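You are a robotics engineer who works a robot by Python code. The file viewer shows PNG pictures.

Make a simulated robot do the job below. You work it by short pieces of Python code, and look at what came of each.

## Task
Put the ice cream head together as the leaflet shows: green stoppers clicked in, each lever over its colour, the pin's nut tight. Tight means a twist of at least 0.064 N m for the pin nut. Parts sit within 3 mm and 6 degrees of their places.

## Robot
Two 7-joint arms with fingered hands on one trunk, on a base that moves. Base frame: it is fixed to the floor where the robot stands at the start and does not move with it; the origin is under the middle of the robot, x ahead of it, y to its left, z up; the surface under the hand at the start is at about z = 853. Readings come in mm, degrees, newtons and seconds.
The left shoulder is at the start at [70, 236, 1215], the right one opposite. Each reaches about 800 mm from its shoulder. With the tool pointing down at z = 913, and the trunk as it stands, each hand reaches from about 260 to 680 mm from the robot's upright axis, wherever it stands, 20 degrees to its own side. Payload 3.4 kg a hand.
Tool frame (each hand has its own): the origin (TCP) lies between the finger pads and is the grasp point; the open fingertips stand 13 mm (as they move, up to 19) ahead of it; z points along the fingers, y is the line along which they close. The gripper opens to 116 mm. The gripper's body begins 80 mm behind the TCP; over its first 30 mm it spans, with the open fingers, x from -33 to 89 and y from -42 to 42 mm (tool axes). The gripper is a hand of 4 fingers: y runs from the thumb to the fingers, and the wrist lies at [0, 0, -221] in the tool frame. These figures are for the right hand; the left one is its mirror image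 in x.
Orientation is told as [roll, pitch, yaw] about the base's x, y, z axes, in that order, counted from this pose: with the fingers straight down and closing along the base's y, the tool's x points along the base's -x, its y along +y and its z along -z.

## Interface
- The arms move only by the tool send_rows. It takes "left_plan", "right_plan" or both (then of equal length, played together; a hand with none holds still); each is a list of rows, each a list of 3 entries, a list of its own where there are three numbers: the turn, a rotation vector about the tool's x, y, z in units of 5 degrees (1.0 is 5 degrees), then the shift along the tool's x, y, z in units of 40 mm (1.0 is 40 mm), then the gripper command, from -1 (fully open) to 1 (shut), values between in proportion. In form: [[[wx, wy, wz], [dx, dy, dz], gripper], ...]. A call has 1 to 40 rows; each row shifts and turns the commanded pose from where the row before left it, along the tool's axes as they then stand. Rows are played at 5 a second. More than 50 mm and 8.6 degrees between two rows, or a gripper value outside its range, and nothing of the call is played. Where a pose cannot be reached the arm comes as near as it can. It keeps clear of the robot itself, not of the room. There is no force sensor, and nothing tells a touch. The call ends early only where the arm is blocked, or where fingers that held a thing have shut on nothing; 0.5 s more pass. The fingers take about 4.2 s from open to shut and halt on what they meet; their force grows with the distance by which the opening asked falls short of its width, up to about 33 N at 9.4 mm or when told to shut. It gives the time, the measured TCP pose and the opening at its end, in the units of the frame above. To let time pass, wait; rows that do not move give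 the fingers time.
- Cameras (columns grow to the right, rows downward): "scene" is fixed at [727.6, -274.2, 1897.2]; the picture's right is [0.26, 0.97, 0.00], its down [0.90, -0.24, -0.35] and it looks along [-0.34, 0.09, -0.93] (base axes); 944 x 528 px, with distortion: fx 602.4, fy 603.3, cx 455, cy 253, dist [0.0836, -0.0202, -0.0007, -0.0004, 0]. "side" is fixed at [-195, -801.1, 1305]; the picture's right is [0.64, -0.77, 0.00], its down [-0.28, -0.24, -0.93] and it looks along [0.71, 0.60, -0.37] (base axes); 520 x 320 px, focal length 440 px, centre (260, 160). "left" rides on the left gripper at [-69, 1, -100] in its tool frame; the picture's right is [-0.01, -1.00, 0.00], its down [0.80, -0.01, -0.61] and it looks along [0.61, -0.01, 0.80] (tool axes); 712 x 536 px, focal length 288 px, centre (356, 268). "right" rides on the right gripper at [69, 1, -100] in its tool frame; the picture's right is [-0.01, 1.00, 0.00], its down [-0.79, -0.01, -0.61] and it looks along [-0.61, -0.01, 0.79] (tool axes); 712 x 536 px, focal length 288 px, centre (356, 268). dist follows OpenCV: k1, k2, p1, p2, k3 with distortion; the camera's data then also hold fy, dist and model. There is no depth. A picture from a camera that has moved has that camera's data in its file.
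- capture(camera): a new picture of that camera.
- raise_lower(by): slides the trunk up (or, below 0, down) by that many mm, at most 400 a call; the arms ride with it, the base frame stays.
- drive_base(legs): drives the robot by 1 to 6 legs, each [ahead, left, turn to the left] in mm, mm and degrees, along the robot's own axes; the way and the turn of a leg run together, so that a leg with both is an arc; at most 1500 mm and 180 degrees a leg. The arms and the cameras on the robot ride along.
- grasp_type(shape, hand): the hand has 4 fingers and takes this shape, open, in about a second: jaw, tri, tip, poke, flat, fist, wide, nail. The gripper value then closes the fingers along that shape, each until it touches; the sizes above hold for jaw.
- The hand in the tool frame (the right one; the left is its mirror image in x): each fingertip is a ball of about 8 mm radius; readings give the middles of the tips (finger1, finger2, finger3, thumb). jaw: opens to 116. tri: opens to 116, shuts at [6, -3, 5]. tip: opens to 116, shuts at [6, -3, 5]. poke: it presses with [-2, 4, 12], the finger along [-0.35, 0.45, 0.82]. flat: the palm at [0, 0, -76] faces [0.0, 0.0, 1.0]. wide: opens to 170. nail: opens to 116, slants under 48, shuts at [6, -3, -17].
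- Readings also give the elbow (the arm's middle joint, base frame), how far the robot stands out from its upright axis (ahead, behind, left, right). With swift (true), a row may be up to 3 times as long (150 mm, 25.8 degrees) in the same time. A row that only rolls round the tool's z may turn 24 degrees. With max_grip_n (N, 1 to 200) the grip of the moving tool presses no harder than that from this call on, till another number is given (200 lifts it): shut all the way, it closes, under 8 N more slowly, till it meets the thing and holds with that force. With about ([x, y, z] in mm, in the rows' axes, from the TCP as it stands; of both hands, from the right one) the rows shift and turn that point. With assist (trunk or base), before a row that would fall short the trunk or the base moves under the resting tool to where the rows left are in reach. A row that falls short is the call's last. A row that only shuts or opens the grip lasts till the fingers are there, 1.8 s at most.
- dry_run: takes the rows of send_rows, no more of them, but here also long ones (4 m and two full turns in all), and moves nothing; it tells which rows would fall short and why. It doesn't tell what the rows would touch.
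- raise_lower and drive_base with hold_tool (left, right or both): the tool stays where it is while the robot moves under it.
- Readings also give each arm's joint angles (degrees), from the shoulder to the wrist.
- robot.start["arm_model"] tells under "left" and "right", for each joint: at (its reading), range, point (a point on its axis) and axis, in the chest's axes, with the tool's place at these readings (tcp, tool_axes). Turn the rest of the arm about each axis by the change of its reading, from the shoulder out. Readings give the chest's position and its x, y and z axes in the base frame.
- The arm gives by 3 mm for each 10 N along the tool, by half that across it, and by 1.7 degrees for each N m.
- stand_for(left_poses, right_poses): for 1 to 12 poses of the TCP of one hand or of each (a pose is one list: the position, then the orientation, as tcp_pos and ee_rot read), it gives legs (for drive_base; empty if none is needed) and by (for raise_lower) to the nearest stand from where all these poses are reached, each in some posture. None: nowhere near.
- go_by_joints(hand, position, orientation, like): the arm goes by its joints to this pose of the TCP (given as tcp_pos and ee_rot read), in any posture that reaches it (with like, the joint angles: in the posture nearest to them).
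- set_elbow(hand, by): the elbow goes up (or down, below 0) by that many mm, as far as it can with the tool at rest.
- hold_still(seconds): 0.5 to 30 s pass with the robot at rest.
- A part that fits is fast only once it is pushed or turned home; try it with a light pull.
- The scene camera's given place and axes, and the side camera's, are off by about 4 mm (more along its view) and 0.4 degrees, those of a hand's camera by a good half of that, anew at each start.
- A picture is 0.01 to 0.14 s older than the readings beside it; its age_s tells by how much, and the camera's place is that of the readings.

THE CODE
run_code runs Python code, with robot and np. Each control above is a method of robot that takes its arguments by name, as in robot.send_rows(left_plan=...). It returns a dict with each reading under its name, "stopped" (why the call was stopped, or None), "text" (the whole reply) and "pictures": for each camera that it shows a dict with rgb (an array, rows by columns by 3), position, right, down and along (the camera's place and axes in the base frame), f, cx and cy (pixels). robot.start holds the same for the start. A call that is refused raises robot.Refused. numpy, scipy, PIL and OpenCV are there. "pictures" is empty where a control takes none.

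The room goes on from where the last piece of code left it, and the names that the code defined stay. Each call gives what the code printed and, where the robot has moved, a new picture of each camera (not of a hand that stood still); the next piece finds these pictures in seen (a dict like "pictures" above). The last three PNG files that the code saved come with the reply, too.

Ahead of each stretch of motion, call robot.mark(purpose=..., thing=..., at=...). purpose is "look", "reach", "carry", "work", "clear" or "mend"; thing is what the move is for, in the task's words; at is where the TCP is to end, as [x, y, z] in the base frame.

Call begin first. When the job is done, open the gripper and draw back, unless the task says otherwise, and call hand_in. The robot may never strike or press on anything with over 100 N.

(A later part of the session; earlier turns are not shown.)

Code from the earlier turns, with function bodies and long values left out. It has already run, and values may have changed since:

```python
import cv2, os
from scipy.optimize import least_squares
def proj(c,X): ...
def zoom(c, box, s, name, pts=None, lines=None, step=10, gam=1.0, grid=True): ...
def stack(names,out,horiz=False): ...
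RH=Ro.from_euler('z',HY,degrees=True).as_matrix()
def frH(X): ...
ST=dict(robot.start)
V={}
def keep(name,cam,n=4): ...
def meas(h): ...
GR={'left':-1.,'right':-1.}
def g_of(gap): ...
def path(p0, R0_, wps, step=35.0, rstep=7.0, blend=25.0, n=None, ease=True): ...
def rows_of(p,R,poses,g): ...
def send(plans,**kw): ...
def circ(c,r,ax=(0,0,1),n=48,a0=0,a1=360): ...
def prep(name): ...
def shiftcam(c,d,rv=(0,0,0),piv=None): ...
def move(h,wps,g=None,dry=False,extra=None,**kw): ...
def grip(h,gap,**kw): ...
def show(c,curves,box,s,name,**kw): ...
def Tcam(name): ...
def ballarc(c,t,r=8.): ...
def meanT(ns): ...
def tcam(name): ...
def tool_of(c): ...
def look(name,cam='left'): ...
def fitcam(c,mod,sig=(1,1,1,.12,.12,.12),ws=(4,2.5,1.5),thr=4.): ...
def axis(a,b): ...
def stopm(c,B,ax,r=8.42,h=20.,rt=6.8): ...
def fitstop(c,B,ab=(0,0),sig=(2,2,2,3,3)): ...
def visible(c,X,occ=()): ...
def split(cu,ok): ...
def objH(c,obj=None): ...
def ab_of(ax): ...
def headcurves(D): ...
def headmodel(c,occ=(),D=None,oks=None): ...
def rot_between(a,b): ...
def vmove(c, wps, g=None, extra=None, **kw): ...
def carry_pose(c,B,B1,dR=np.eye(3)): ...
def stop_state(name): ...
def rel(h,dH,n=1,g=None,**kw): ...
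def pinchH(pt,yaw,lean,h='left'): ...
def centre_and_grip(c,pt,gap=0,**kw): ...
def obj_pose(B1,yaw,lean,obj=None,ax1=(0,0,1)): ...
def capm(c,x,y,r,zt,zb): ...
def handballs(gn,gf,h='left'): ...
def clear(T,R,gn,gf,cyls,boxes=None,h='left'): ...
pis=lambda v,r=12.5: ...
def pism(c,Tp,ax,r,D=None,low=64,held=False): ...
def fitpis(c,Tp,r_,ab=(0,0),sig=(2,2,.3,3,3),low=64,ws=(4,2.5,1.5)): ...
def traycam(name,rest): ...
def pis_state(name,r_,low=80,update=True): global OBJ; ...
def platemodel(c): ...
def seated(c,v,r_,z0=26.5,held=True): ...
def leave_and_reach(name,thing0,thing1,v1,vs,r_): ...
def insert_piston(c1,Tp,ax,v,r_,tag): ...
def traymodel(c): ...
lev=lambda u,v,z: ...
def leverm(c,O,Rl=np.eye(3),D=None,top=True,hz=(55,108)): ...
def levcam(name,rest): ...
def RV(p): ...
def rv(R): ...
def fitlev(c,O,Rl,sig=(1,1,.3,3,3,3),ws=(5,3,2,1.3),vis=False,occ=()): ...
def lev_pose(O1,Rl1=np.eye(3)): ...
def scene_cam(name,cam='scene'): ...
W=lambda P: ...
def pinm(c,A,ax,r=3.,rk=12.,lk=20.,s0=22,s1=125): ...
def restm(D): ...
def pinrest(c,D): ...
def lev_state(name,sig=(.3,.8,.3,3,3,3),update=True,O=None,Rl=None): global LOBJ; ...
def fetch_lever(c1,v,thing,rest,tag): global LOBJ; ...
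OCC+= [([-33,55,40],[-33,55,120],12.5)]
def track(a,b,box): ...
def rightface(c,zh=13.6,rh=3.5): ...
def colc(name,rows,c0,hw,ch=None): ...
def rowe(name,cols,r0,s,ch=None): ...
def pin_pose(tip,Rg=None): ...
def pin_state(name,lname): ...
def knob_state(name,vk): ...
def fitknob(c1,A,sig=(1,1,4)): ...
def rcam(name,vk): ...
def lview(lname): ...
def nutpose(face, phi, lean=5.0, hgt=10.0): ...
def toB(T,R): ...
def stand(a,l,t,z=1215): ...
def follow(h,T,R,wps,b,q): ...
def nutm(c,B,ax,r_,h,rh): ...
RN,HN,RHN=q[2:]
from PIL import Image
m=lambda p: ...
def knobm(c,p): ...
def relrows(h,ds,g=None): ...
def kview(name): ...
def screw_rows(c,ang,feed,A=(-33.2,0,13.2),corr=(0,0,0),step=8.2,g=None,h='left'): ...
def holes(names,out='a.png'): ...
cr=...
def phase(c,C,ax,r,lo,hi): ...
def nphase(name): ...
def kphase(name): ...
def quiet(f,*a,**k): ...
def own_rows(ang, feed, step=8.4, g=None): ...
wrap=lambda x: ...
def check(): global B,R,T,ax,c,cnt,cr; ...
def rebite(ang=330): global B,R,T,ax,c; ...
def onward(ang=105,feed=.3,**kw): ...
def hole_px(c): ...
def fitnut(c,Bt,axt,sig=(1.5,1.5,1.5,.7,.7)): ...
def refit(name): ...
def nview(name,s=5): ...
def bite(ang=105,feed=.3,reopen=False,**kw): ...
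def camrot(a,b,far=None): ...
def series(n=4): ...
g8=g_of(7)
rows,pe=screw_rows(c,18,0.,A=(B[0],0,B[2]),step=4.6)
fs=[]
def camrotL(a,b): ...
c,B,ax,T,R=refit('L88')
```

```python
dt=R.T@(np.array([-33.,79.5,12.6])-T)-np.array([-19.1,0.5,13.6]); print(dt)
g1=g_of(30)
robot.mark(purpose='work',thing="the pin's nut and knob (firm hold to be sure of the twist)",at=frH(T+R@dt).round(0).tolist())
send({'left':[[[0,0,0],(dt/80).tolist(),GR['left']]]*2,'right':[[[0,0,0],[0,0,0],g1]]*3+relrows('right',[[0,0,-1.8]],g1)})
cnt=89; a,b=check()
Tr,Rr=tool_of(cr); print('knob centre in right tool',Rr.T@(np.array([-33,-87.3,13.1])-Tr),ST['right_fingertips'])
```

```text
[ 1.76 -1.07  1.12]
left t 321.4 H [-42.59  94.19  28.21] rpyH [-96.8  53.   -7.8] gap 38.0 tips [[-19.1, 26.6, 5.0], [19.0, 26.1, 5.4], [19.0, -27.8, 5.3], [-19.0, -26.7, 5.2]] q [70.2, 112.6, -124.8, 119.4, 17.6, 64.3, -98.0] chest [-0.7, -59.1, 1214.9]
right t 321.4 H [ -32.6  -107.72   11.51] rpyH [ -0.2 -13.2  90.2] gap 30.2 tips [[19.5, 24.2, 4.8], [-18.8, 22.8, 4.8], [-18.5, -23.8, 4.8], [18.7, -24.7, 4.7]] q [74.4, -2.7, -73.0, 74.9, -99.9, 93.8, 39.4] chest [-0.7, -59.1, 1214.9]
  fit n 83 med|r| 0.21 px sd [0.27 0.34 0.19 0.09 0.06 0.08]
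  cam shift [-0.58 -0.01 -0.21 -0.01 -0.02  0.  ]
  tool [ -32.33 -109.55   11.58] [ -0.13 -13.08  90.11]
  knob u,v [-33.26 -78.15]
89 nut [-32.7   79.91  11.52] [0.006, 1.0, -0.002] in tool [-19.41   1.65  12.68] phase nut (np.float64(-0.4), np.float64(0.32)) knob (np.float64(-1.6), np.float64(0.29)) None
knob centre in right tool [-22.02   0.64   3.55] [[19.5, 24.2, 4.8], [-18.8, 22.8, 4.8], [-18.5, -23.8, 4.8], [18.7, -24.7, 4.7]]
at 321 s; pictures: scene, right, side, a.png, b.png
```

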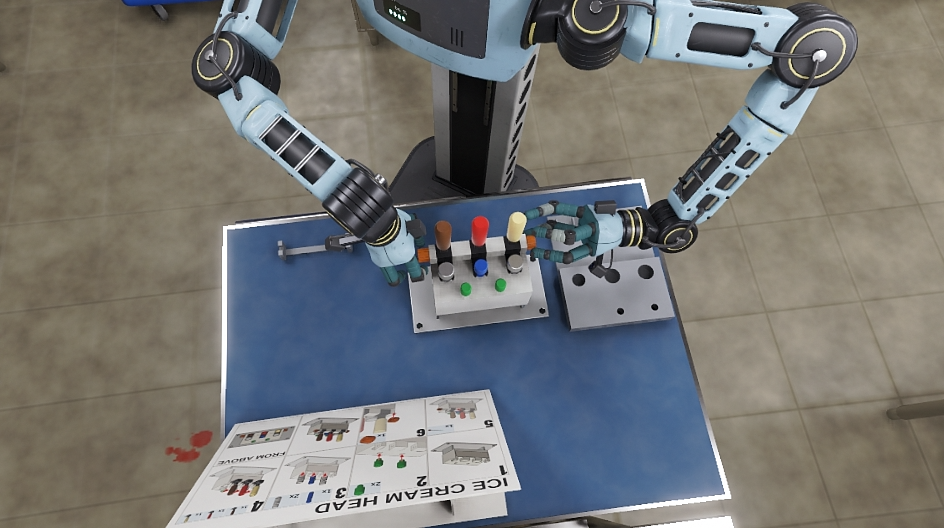

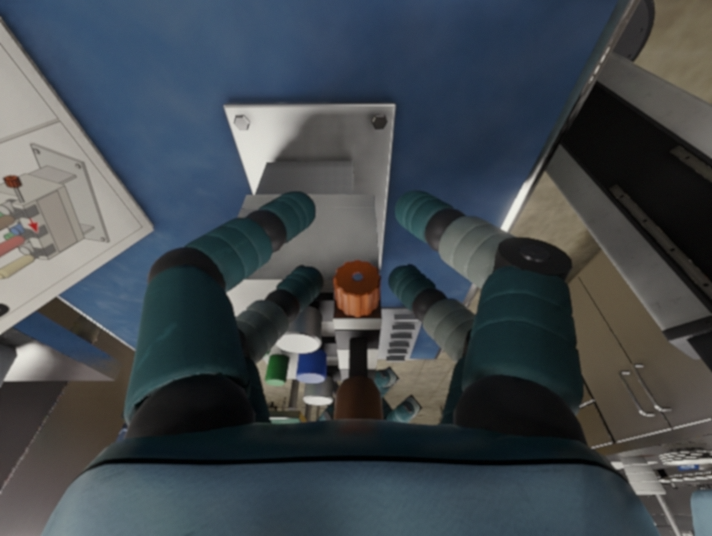

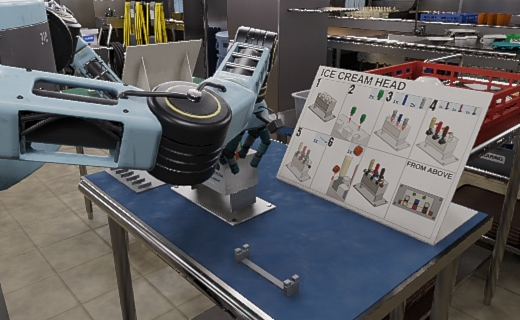

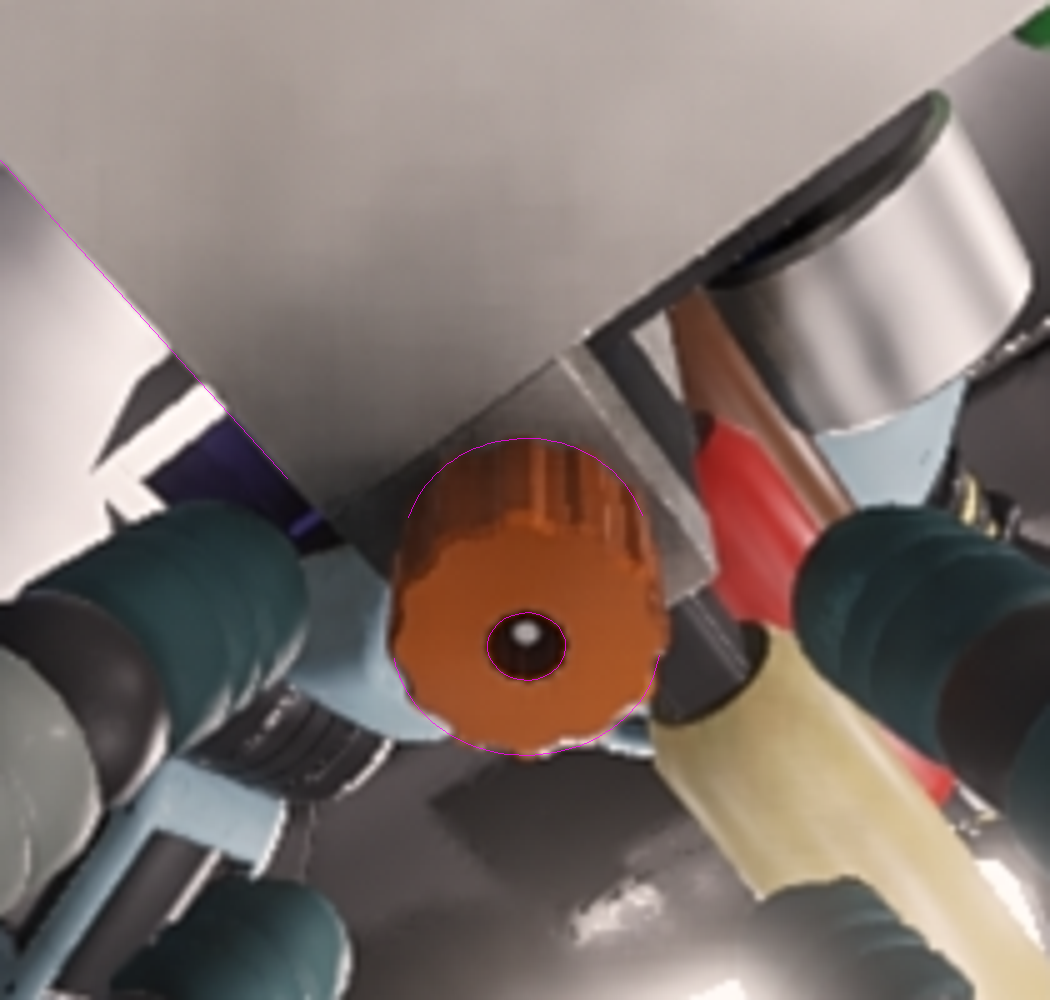

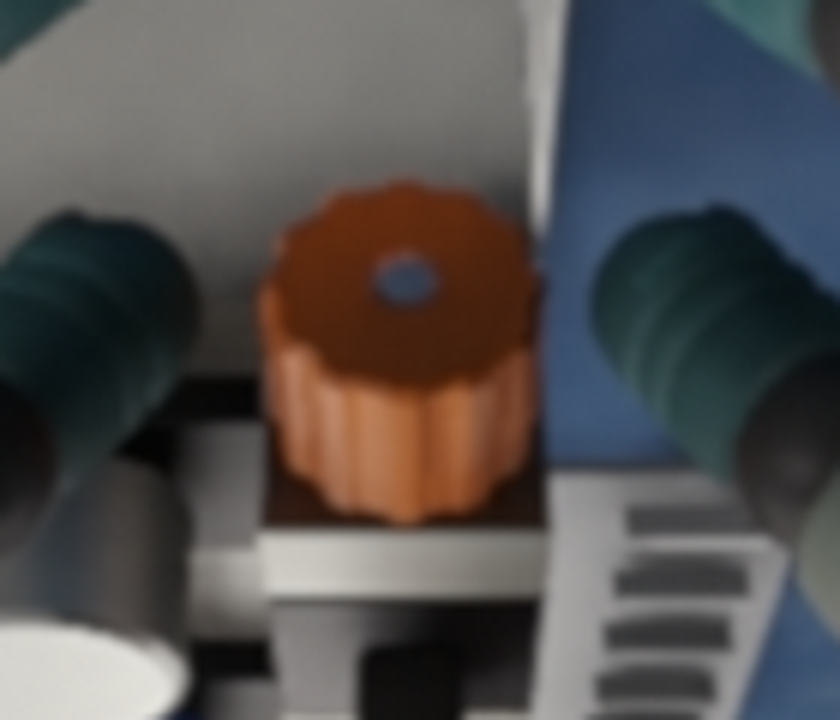

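```python
dt=np.array([-.2,1.0,-.3]); cs=dict(c); cs['position']=c['position']+R@dt
rows,pe=screw_rows(cs,26,0.,A=(B[0],0,B[2]),step=6.6,g=1.)
robot.mark(purpose='work',thing="the pin's nut (firm twist, knob held)",at=frH(pe[0]).round(0).tolist())
send({'left':[[[0,0,0],(dt/40).tolist(),GR['left']],[[0,0,0],[0,0,0],1.]],'right':[[[0,0,0],[0,.6/40,0],GR['right']],[[0,0,0],[0,0,0],1.]]},max_grip_n=200)
keep('R90','right',1); keep('L90','left',1)
send({'left':rows})
keep('R91','right',1); keep('L91','left',1); keep('R91b','right',1)
for ref in ['R89','R90']:
    for x in ['R91','R91b']: print(ref,x,camrot(ref,x)[0].round(3).tolist())
print('R89 R90',camrot('R89','R90')[0].round(3).tolist())
print([kphase(x) for x in ['R89','R90','R91','R91b']]); print([nphase(x) for x in ['L89','L90','L91']])
fs=[];gs=[]
for k in ['89','90','91']:
    zoom(V['L'+k],(315,170,395,255),5,'t'+k+'.png',gam=.5,grid=False); fs.append('t'+k+'.png')
    zoom(V['R'+k],(315,245,395,325),5,'u'+k+'.png',gam=.7,grid=False); gs.append('u'+k+'.png')
stack(fs,'t.png',True); stack(gs,'u.png',True); stack(['t.png','u.png'],'c.png')
```

```text
left t 326.6 H [-44.01  94.2   27.91] rpyH [-97.   53.   -8.1] gap 12.5 tips [[-19.0, 15.9, 4.4], [18.8, 4.3, 3.5], [19.6, -4.7, 2.4], [-19.3, -14.7, 3.1]] q [70.1, 112.6, -125.0, 119.4, 17.5, 64.4, -98.2] chest [-1.6, -60.4, 1215.6]
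right t 326.6 H [ -33.05 -107.37   11.61] rpyH [ -0.2 -13.2  90.1] gap 6.3 tips [[19.4, 9.7, 3.9], [-19.6, 15.7, 4.9], [-19.1, -18.3, 3.7], [19.6, -5.1, 4.1]] q [74.4, -2.8, -73.0, 75.0, -99.9, 93.8, 39.6] chest [-1.6, -60.4, 1215.6]
left t 328.0 H [-48.55  93.48  20.61] rpyH [-92.9  27.   -5.8] gap 12.5 tips [[-19.2, 14.8, 3.8], [18.8, 4.3, 3.5], [19.6, -4.7, 2.4], [-18.2, -13.4, 2.9]] q [76.7, 114.1, -129.3, 119.0, 11.6, 63.3, -119.8] chest [-1.9, -60.1, 1216.0]
R89 R91 [-0.834, 0.22, 0.124, 0.061, -0.07, -0.001]
R89 R91b [-0.825, 0.24, 0.144, 0.057, -0.067, -0.002]
R90 R91 [-0.284, -0.231, -0.082, 0.054, -0.088, 0.013]
R90 R91b [-0.307, -0.237, -0.092, 0.055, -0.09, 0.011]
R89 R90 [-0.699, 0.159, 0.074, 0.038, -0.012, 0.009]
[(np.float64(-1.6), np.float64(0.29)), (np.float64(-6.0), np.float64(0.22)), (np.float64(-1.7), np.float64(0.28)), (np.float64(-1.8), np.float64(0.28))]
[(np.float64(-0.4), np.float64(0.32)), (np.float64(2.4), np.float64(0.35)), (np.float64(2.5), np.float64(0.34))]
at 328 s; pictures: scene, right, left, side, c.png
```

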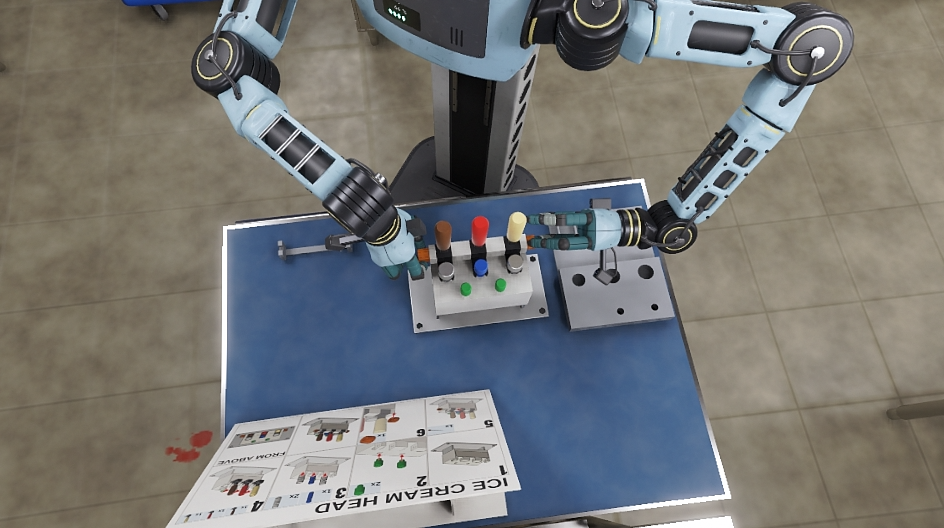

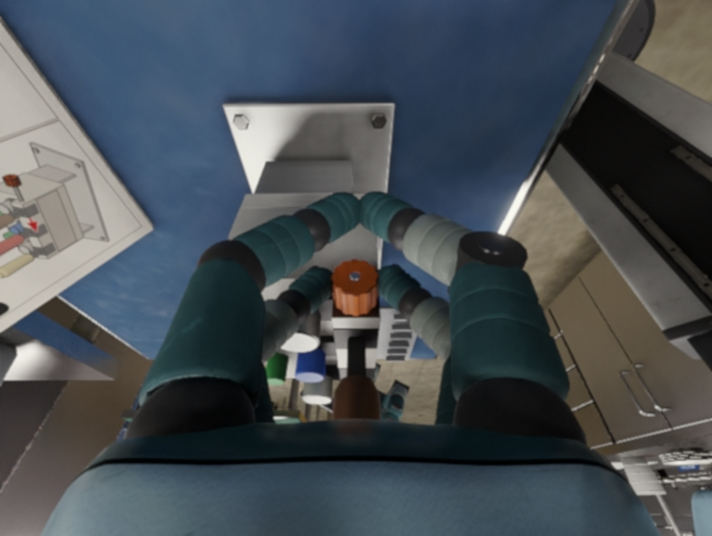

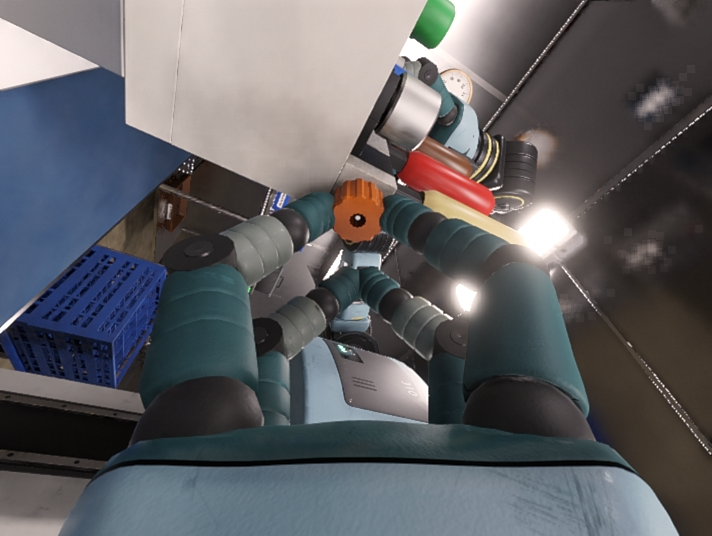

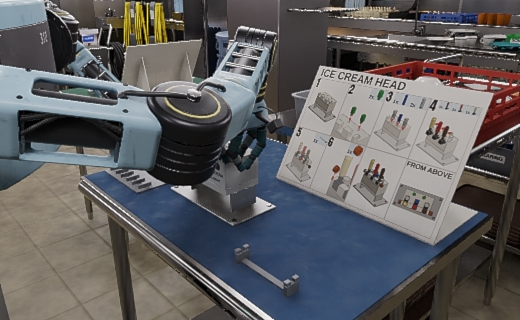

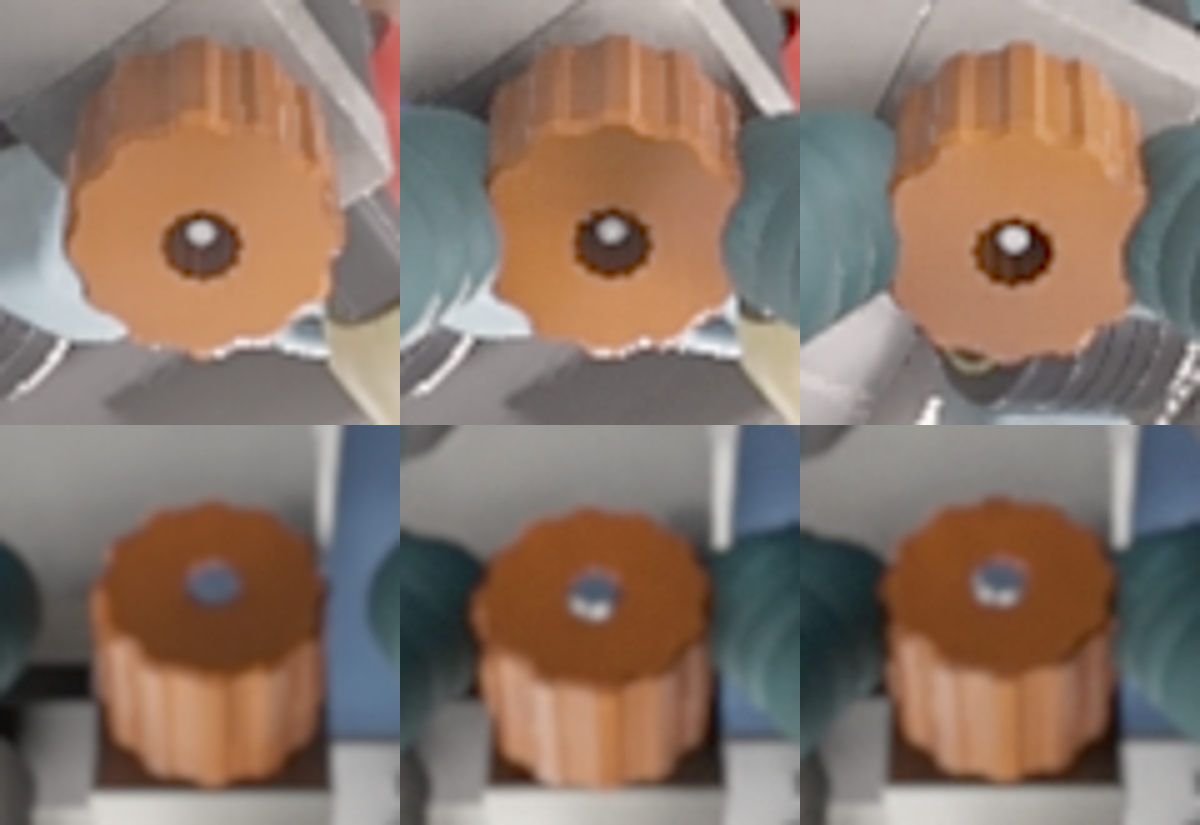

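```python
print(ST['right_fingertips'],ST['right_finger_gap'])
keep('R92','right')
fs=[]
for nm in ['R83b','R85b','R87','R92']:
    zoom(V[nm],(130,170,580,430),1.7,'t'+nm+'.png',gam=.6,grid=False); fs.append('t'+nm+'.png')
stack(fs[:2],'t.png',True); stack(fs[2:],'u.png',True); stack(['t.png','u.png'],'a.png')
series(5)
```

```text
[[18.6, 8.2, 3.9], [-19.6, 15.7, 4.9], [-19.5, -16.6, 4.3], [19.6, -5.1, 4.1]] 5.9
at 332 s; pictures: a.png, c.png
```

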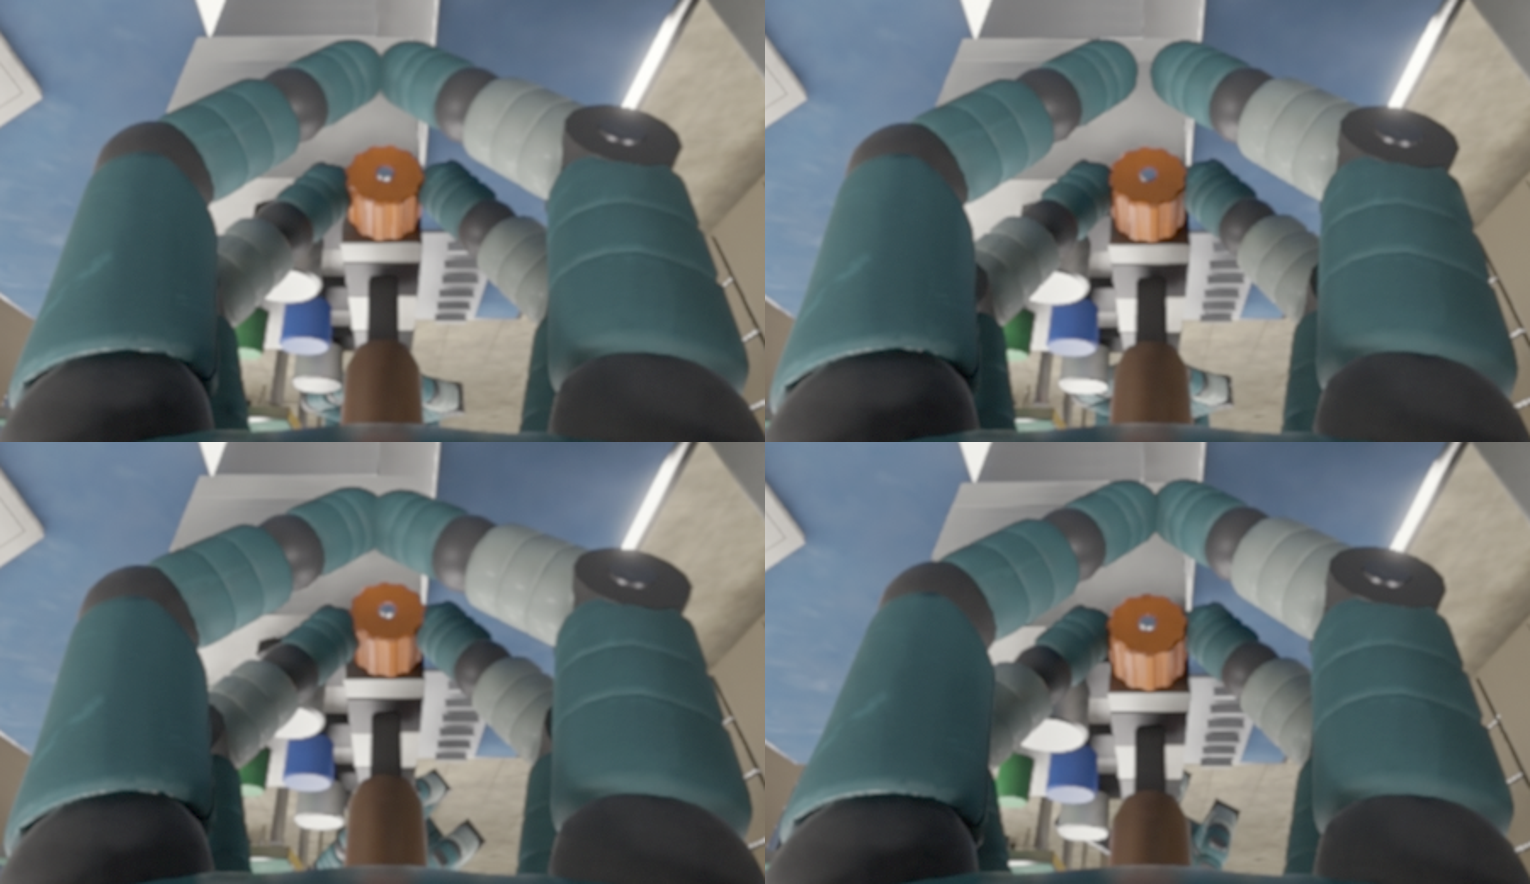

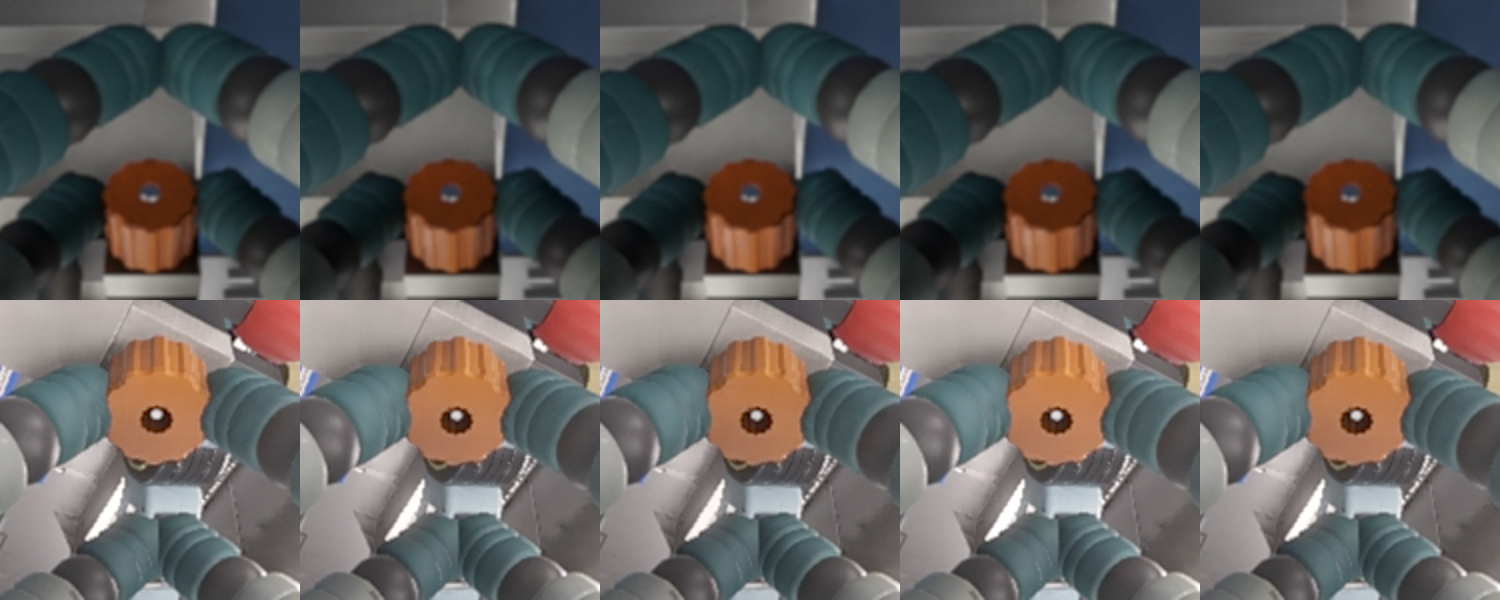

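```python
robot.mark(purpose='work',thing="the pin's knob (hold it firmly)",at=list(ST['right_tcp_pos']))
send({'right':[[[0,0,0],[0,0,0],g_of(20)],[[0,0,0],[0,0,0],1.]]})
series(5)
keep('R93','right',1); keep('L93','left',1)
print(camrot('R89','R93')[0].round(3).tolist(),kphase('R93'),nphase('L93'))
```

```text
right t 338.2 H [ -32.96 -107.26   11.51] rpyH [ -0.2 -13.2  90.2] gap 13.9 tips [[19.1, 4.0, -1.2], [-18.3, 15.4, 4.4], [-19.1, -13.9, 3.5], [20.1, -7.0, 0.9]] q [74.4, -2.7, -73.1, 75.1, -99.9, 93.7, 39.6] chest [-1.5, -60.1, 1216.0]
[-0.73, 0.087, 0.116, 0.052, -0.072, -0.006] (np.float64(-0.6), np.float64(0.34)) (np.float64(3.2), np.float64(0.38))
at 341 s; pictures: scene, right, side, c.png
```

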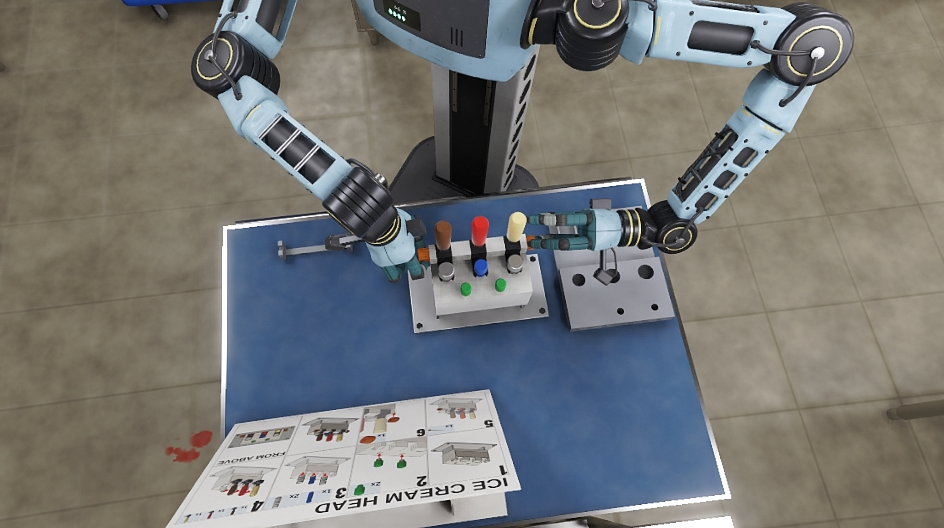

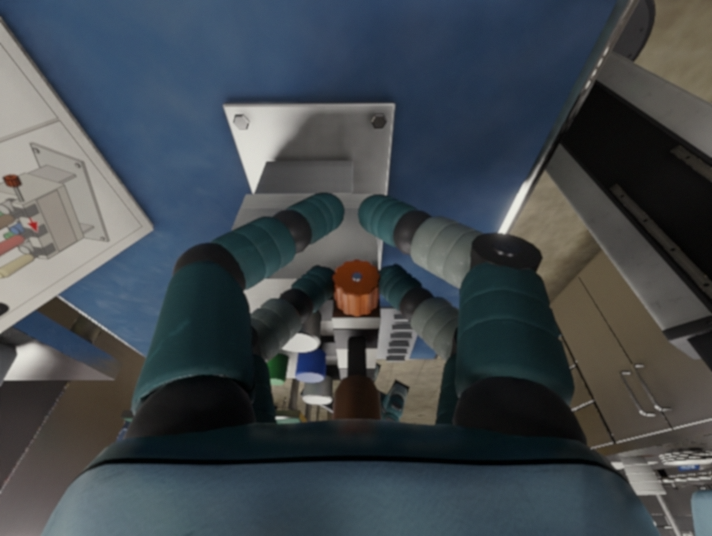

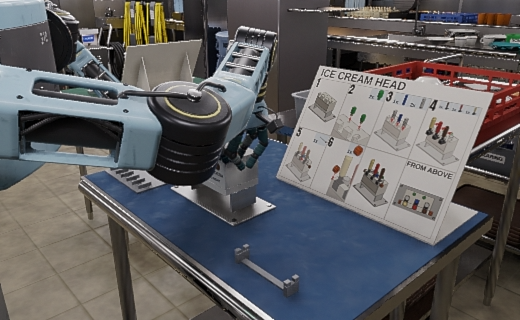

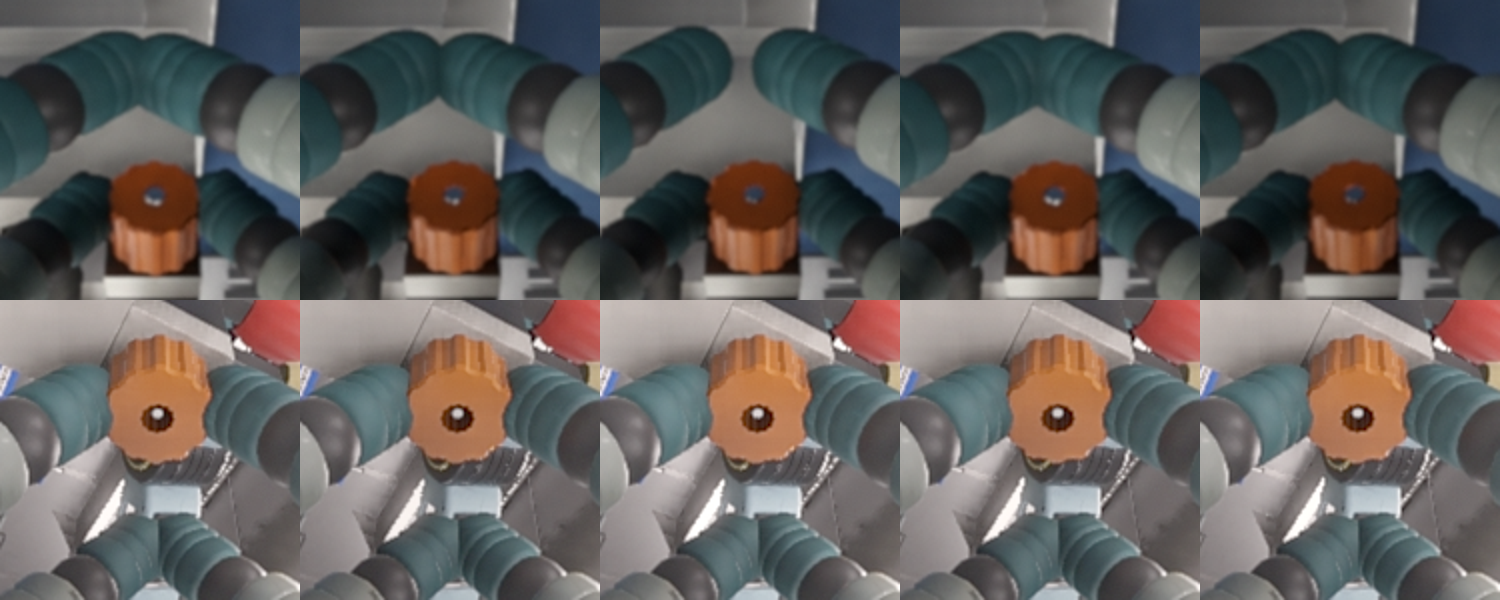

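```python
c,B,ax,T,R=refit('L93'); print(B,R.T@(B-T))
rows,pe=screw_rows(c,37,0.,A=(B[0],0,B[2]),step=6.2,g=1.)
t=robot.dry_run(left_plan=rows)['text']; print(t[:40])
if t.startswith('every row'):
    robot.mark(purpose='work',thing="the pin's nut (firm twist, knob held)",at=frH(pe[0]).round(0).tolist())
    send({'left':rows})
    for i in range(5): keep('R94_%d'%i,'right',1); keep('L94_%d'%i,'left',1)
    for i in range(5): print(camrot('R89','R94_%d'%i)[0].round(3).tolist(),kphase('R94_%d'%i),nphase('L94_%d'%i))
    fs=[];gs=[]
    for k in ['93','94_0','94_4']:
        zoom(V['L'+k],(315,170,395,255),5,'t'+k+'.png',gam=.5,grid=False); fs.append('t'+k+'.png')
        zoom(V['R'+k],(315,245,395,325),5,'u'+k+'.png',gam=.7,grid=False); gs.append('u'+k+'.png')
    stack(fs,'t.png',True); stack(gs,'u.png',True); stack(['t.png','u.png'],'c.png')
```

```text
[-32.54  79.02  12.17] [-19.41   0.14  12.91]
every row is in reach
left fingertips at
left t 344.6 H [-50.16  93.46   9.81] rpyH [-89.3  -9.6  -5. ] gap 12.5 tips [[-18.4, 14.9, 2.5], [18.8, 4.3, 3.5], [19.6, -4.7, 2.4], [-18.8, -15.5, 4.0]] q [82.9, 116.0, -133.7, 118.7, 5.6, 60.6, -152.4] chest [-1.3, -59.5, 1219.1]
[-0.487, 0.314, -2.225, -0.102, -0.404, -0.053] (np.float64(-7.3), np.float64(0.22)) (np.float64(0.4), np.float64(0.29))
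[-0.554, 0.312, -1.267, -0.106, -0.341, -0.036] (np.float64(-5.6), np.float64(0.12)) (np.float64(1.1), np.float64(0.33))
[-1.019, 0.062, -0.687, 0.027, -0.35, -0.024] (np.float64(-6.6), np.float64(0.3)) (np.float64(1.9), np.float64(0.26))
[-1.093, 0.133, 0.122, 0.03, -0.262, -0.005] (np.float64(-8.1), np.float64(0.32)) (np.float64(4.0), np.float64(0.29))
[-1.392, 0.048, 0.088, 0.07, -0.244, -0.002] (np.float64(-8.3), np.float64(0.3)) (np.float64(3.7), np.float64(0.29))
at 345 s; pictures: scene, left, side, c.png
```

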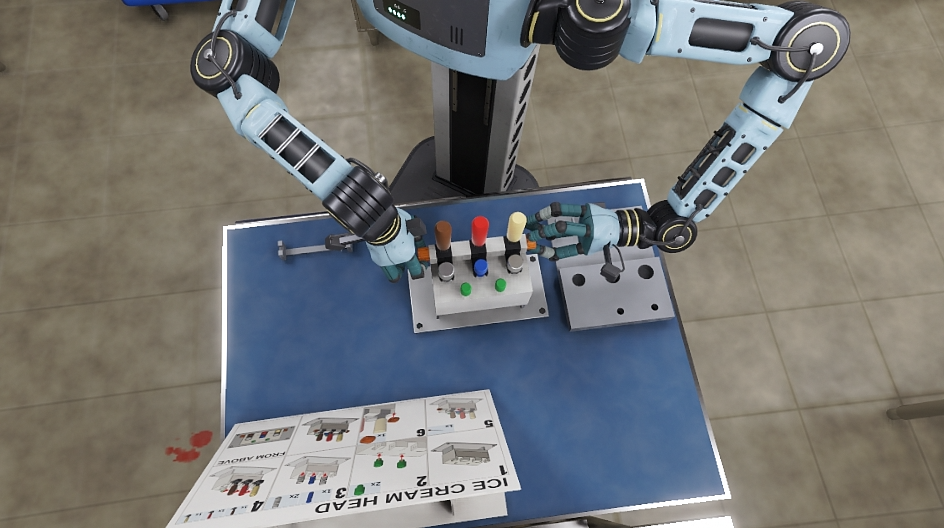

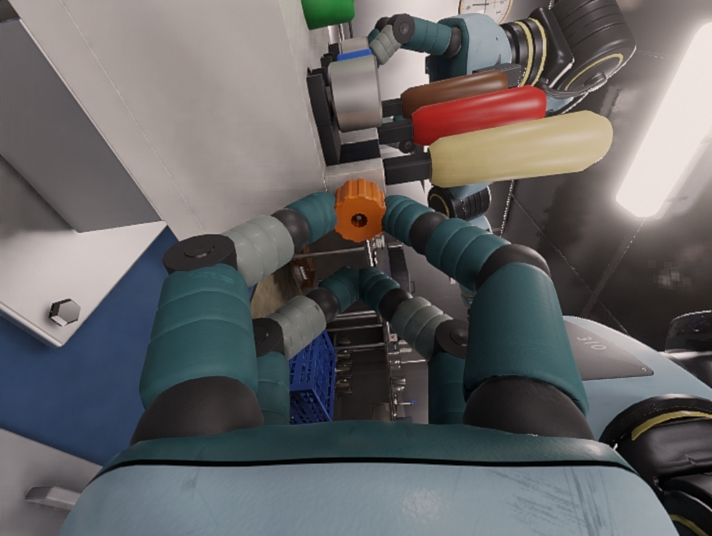

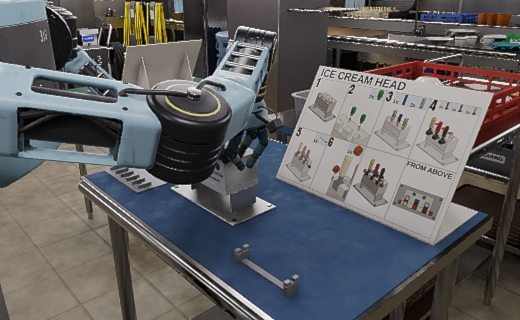

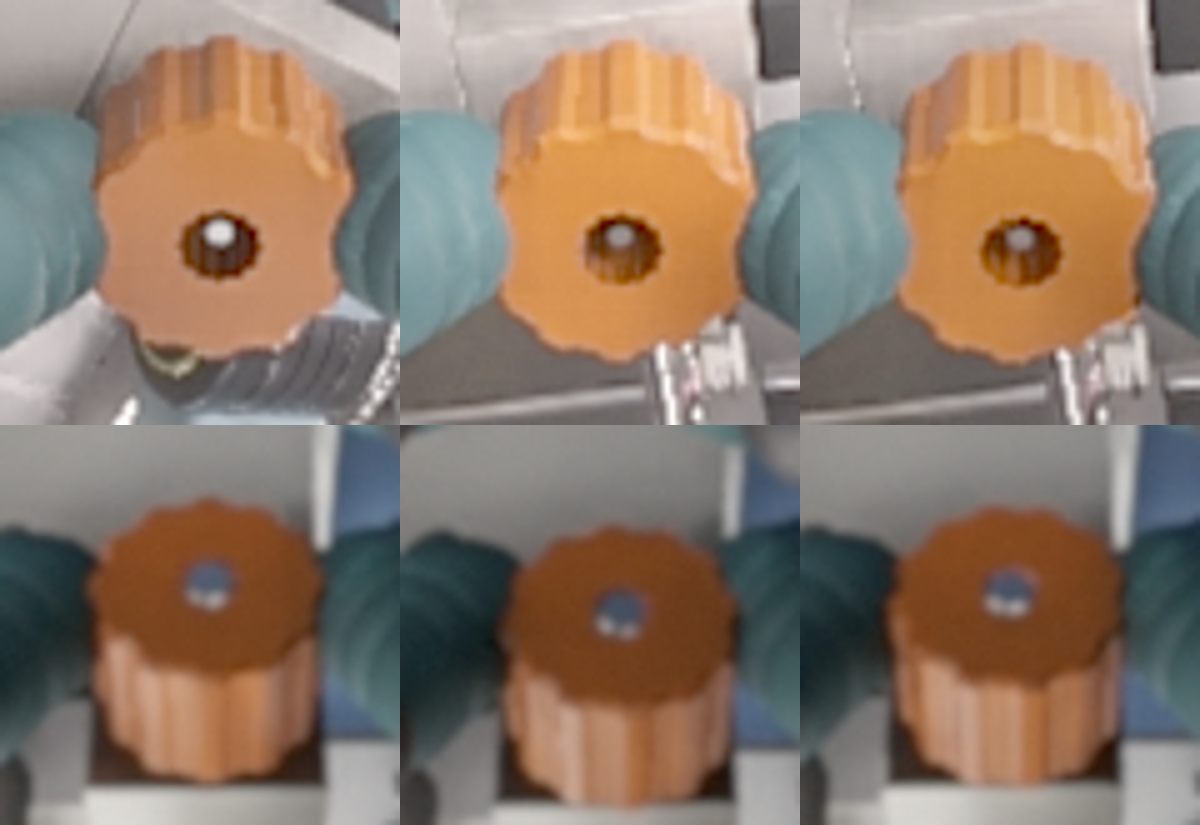

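```python
gl=g_of(40)
pl,Rl=meas('left'); pr,Rr=meas('right')
dl=[np.array([0,30,0.]),np.array([0,85,60.])]; dr=[np.array([0,-28,6.]),np.array([0,-85,70.])]
rl=rows_of(pl,Rl,path(pl,Rl,[(pl+RH@d,Rl) for d in dl],n=8,blend=10),gl)
rr=rows_of(pr,Rr,path(pr,Rr,[(pr+RH@d,Rr) for d in dr],n=8,blend=10),gl)
o=[[[0,0,0],[0,0,0],gl]]*2
t=robot.dry_run(left_plan=o+rl,right_plan=o+rr)['text']; print(t)
if t.startswith('every row'):
    robot.mark(purpose='clear',thing="the pin's nut and knob",at=(pl+RH@dl[-1]).round(0).tolist())
    send({'left':o+rl,'right':o+rr}); print(ST['stopped'])
```

```text
every row is in reach
left fingertips at the last pose, as now bent (base frame): [[431.0, 28.0, 1035.0], [392.0, 37.0, 1040.0], [391.0, 37.0, 1049.0], [424.0, 29.0, 1065.0]]
right fingertips at the last pose, as now bent (base frame): [[371.0, -354.0, 1054.0], [365.0, -315.0, 1058.0], [395.0, -319.0, 1059.0], [383.0, -355.0, 1052.0]]
left t 350.4 H [-49.99 179.88  69.21] rpyH [-89.1  -9.8  -4.9] gap 40.3 tips [[-18.5, 28.0, 4.0], [19.0, 27.7, 3.9], [18.6, -27.3, 4.2], [-18.7, -28.0, 4.5]] q [73.8, 130.9, -117.6, 116.4, 1.2, 77.2, -141.3] chest [-1.2, -59.1, 1219.1]
right t 350.4 H [ -33.32 -193.81   81.01] rpyH [ -0.2 -13.2  90.1] gap 40.9 tips [[19.4, 28.4, 4.8], [-18.9, 27.8, 5.0], [-18.8, -28.5, 3.7], [19.3, -28.5, 5.5]] q [80.9, 5.7, -67.0, 74.0, -93.8, 101.3, 31.9] chest [-1.2, -59.1, 1219.1]
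None
at 350 s; pictures: scene, right, left, side
```

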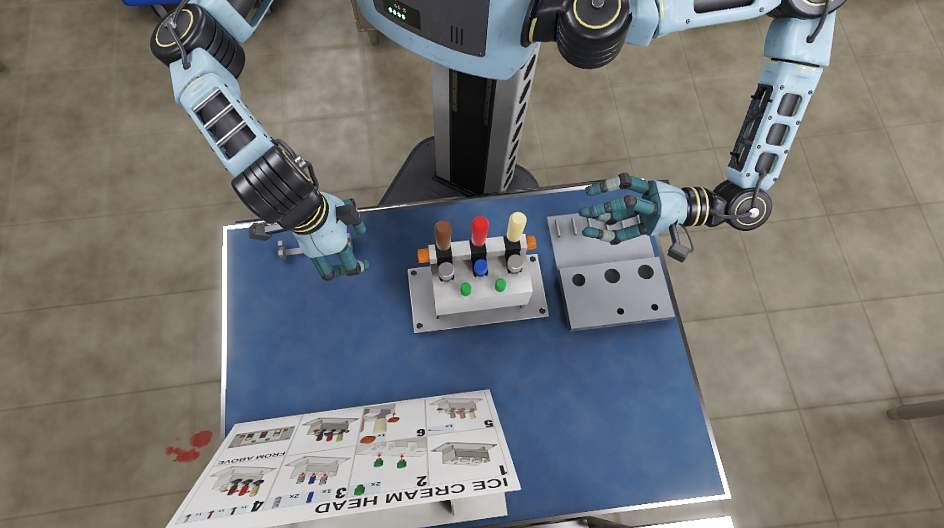

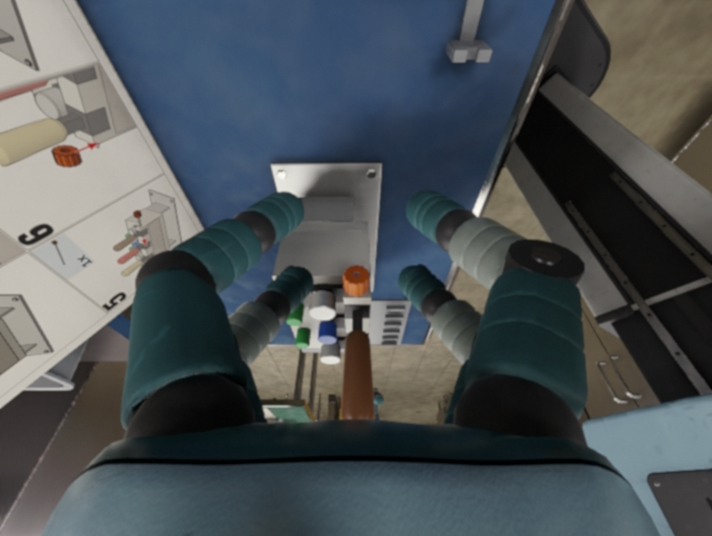

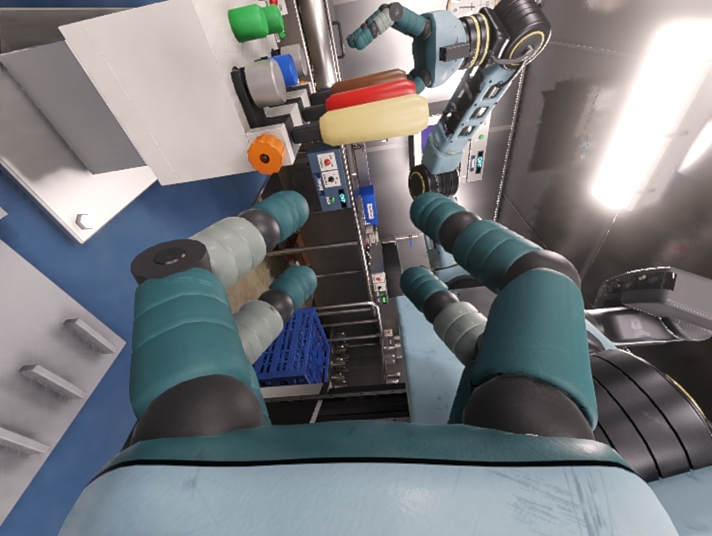

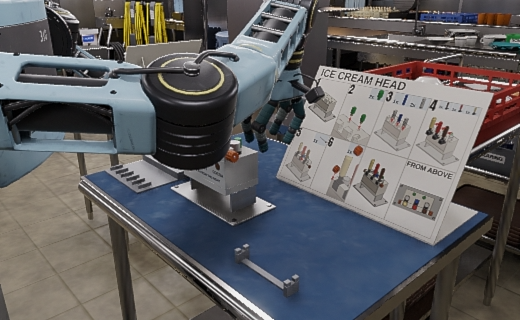

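```python
c0=look('L95'); occ=[(np.array([-33,79,13.2]),np.array([-33,94,13.2]),12.5)]
c=fitcam(c0,lambda c:headmodel(c,occ),sig=(1.5,1.5,1.5,.2,.2,.2),ws=(4,2.5,1.5),thr=2.5)
cur=nutm(c,[-33,79,13.2],[0,1,0],RN,HN,RHN)
for A_,B_,r_ in OCC: cur+=[np.array([A_,B_],float),circ(B_,r_,np.array(B_,float)-np.array(A_,float),30)]
print(OCC)
show(c,cur,(200,0,450,190),5,'a.png',gam=.8)
s_=scene_cam('S95'); zoom(s_,(400,200,560,335),7,'b.png',grid=False)
im=Image.fromarray(s_['rgb']).crop((170,385,530,528)).rotate(180).resize((1440,572),Image.BICUBIC); im.save('c.png')
```

```text
fit n 88 med|r| 0.28 px sd [0.59 0.37 0.4  0.1  0.13 0.13]
  cam shift [ 1.11  0.34 -1.07 -0.17 -0.22 -0.05]
[([31, -27.5, 0], [31, -27.5, 20], 8.5), ([31, 27.5, 0], [31, 27.5, 20], 8.5), ([0, 0, 0], [0, 0, 26], 10.5), ([0, -55, 0], [0, -55, 26], 12.5), ([0, 55, 0], [0, 55, 26], 12.5), ([-33, -55, 40], [-33, -55, 120], 12.5), ([-33, 0, 40], [-33, 0, 120], 12.5), ([-33, 55, 40], [-33, 55, 120], 12.5)]
at 350 s; pictures: a.png, b.png, c.png
```

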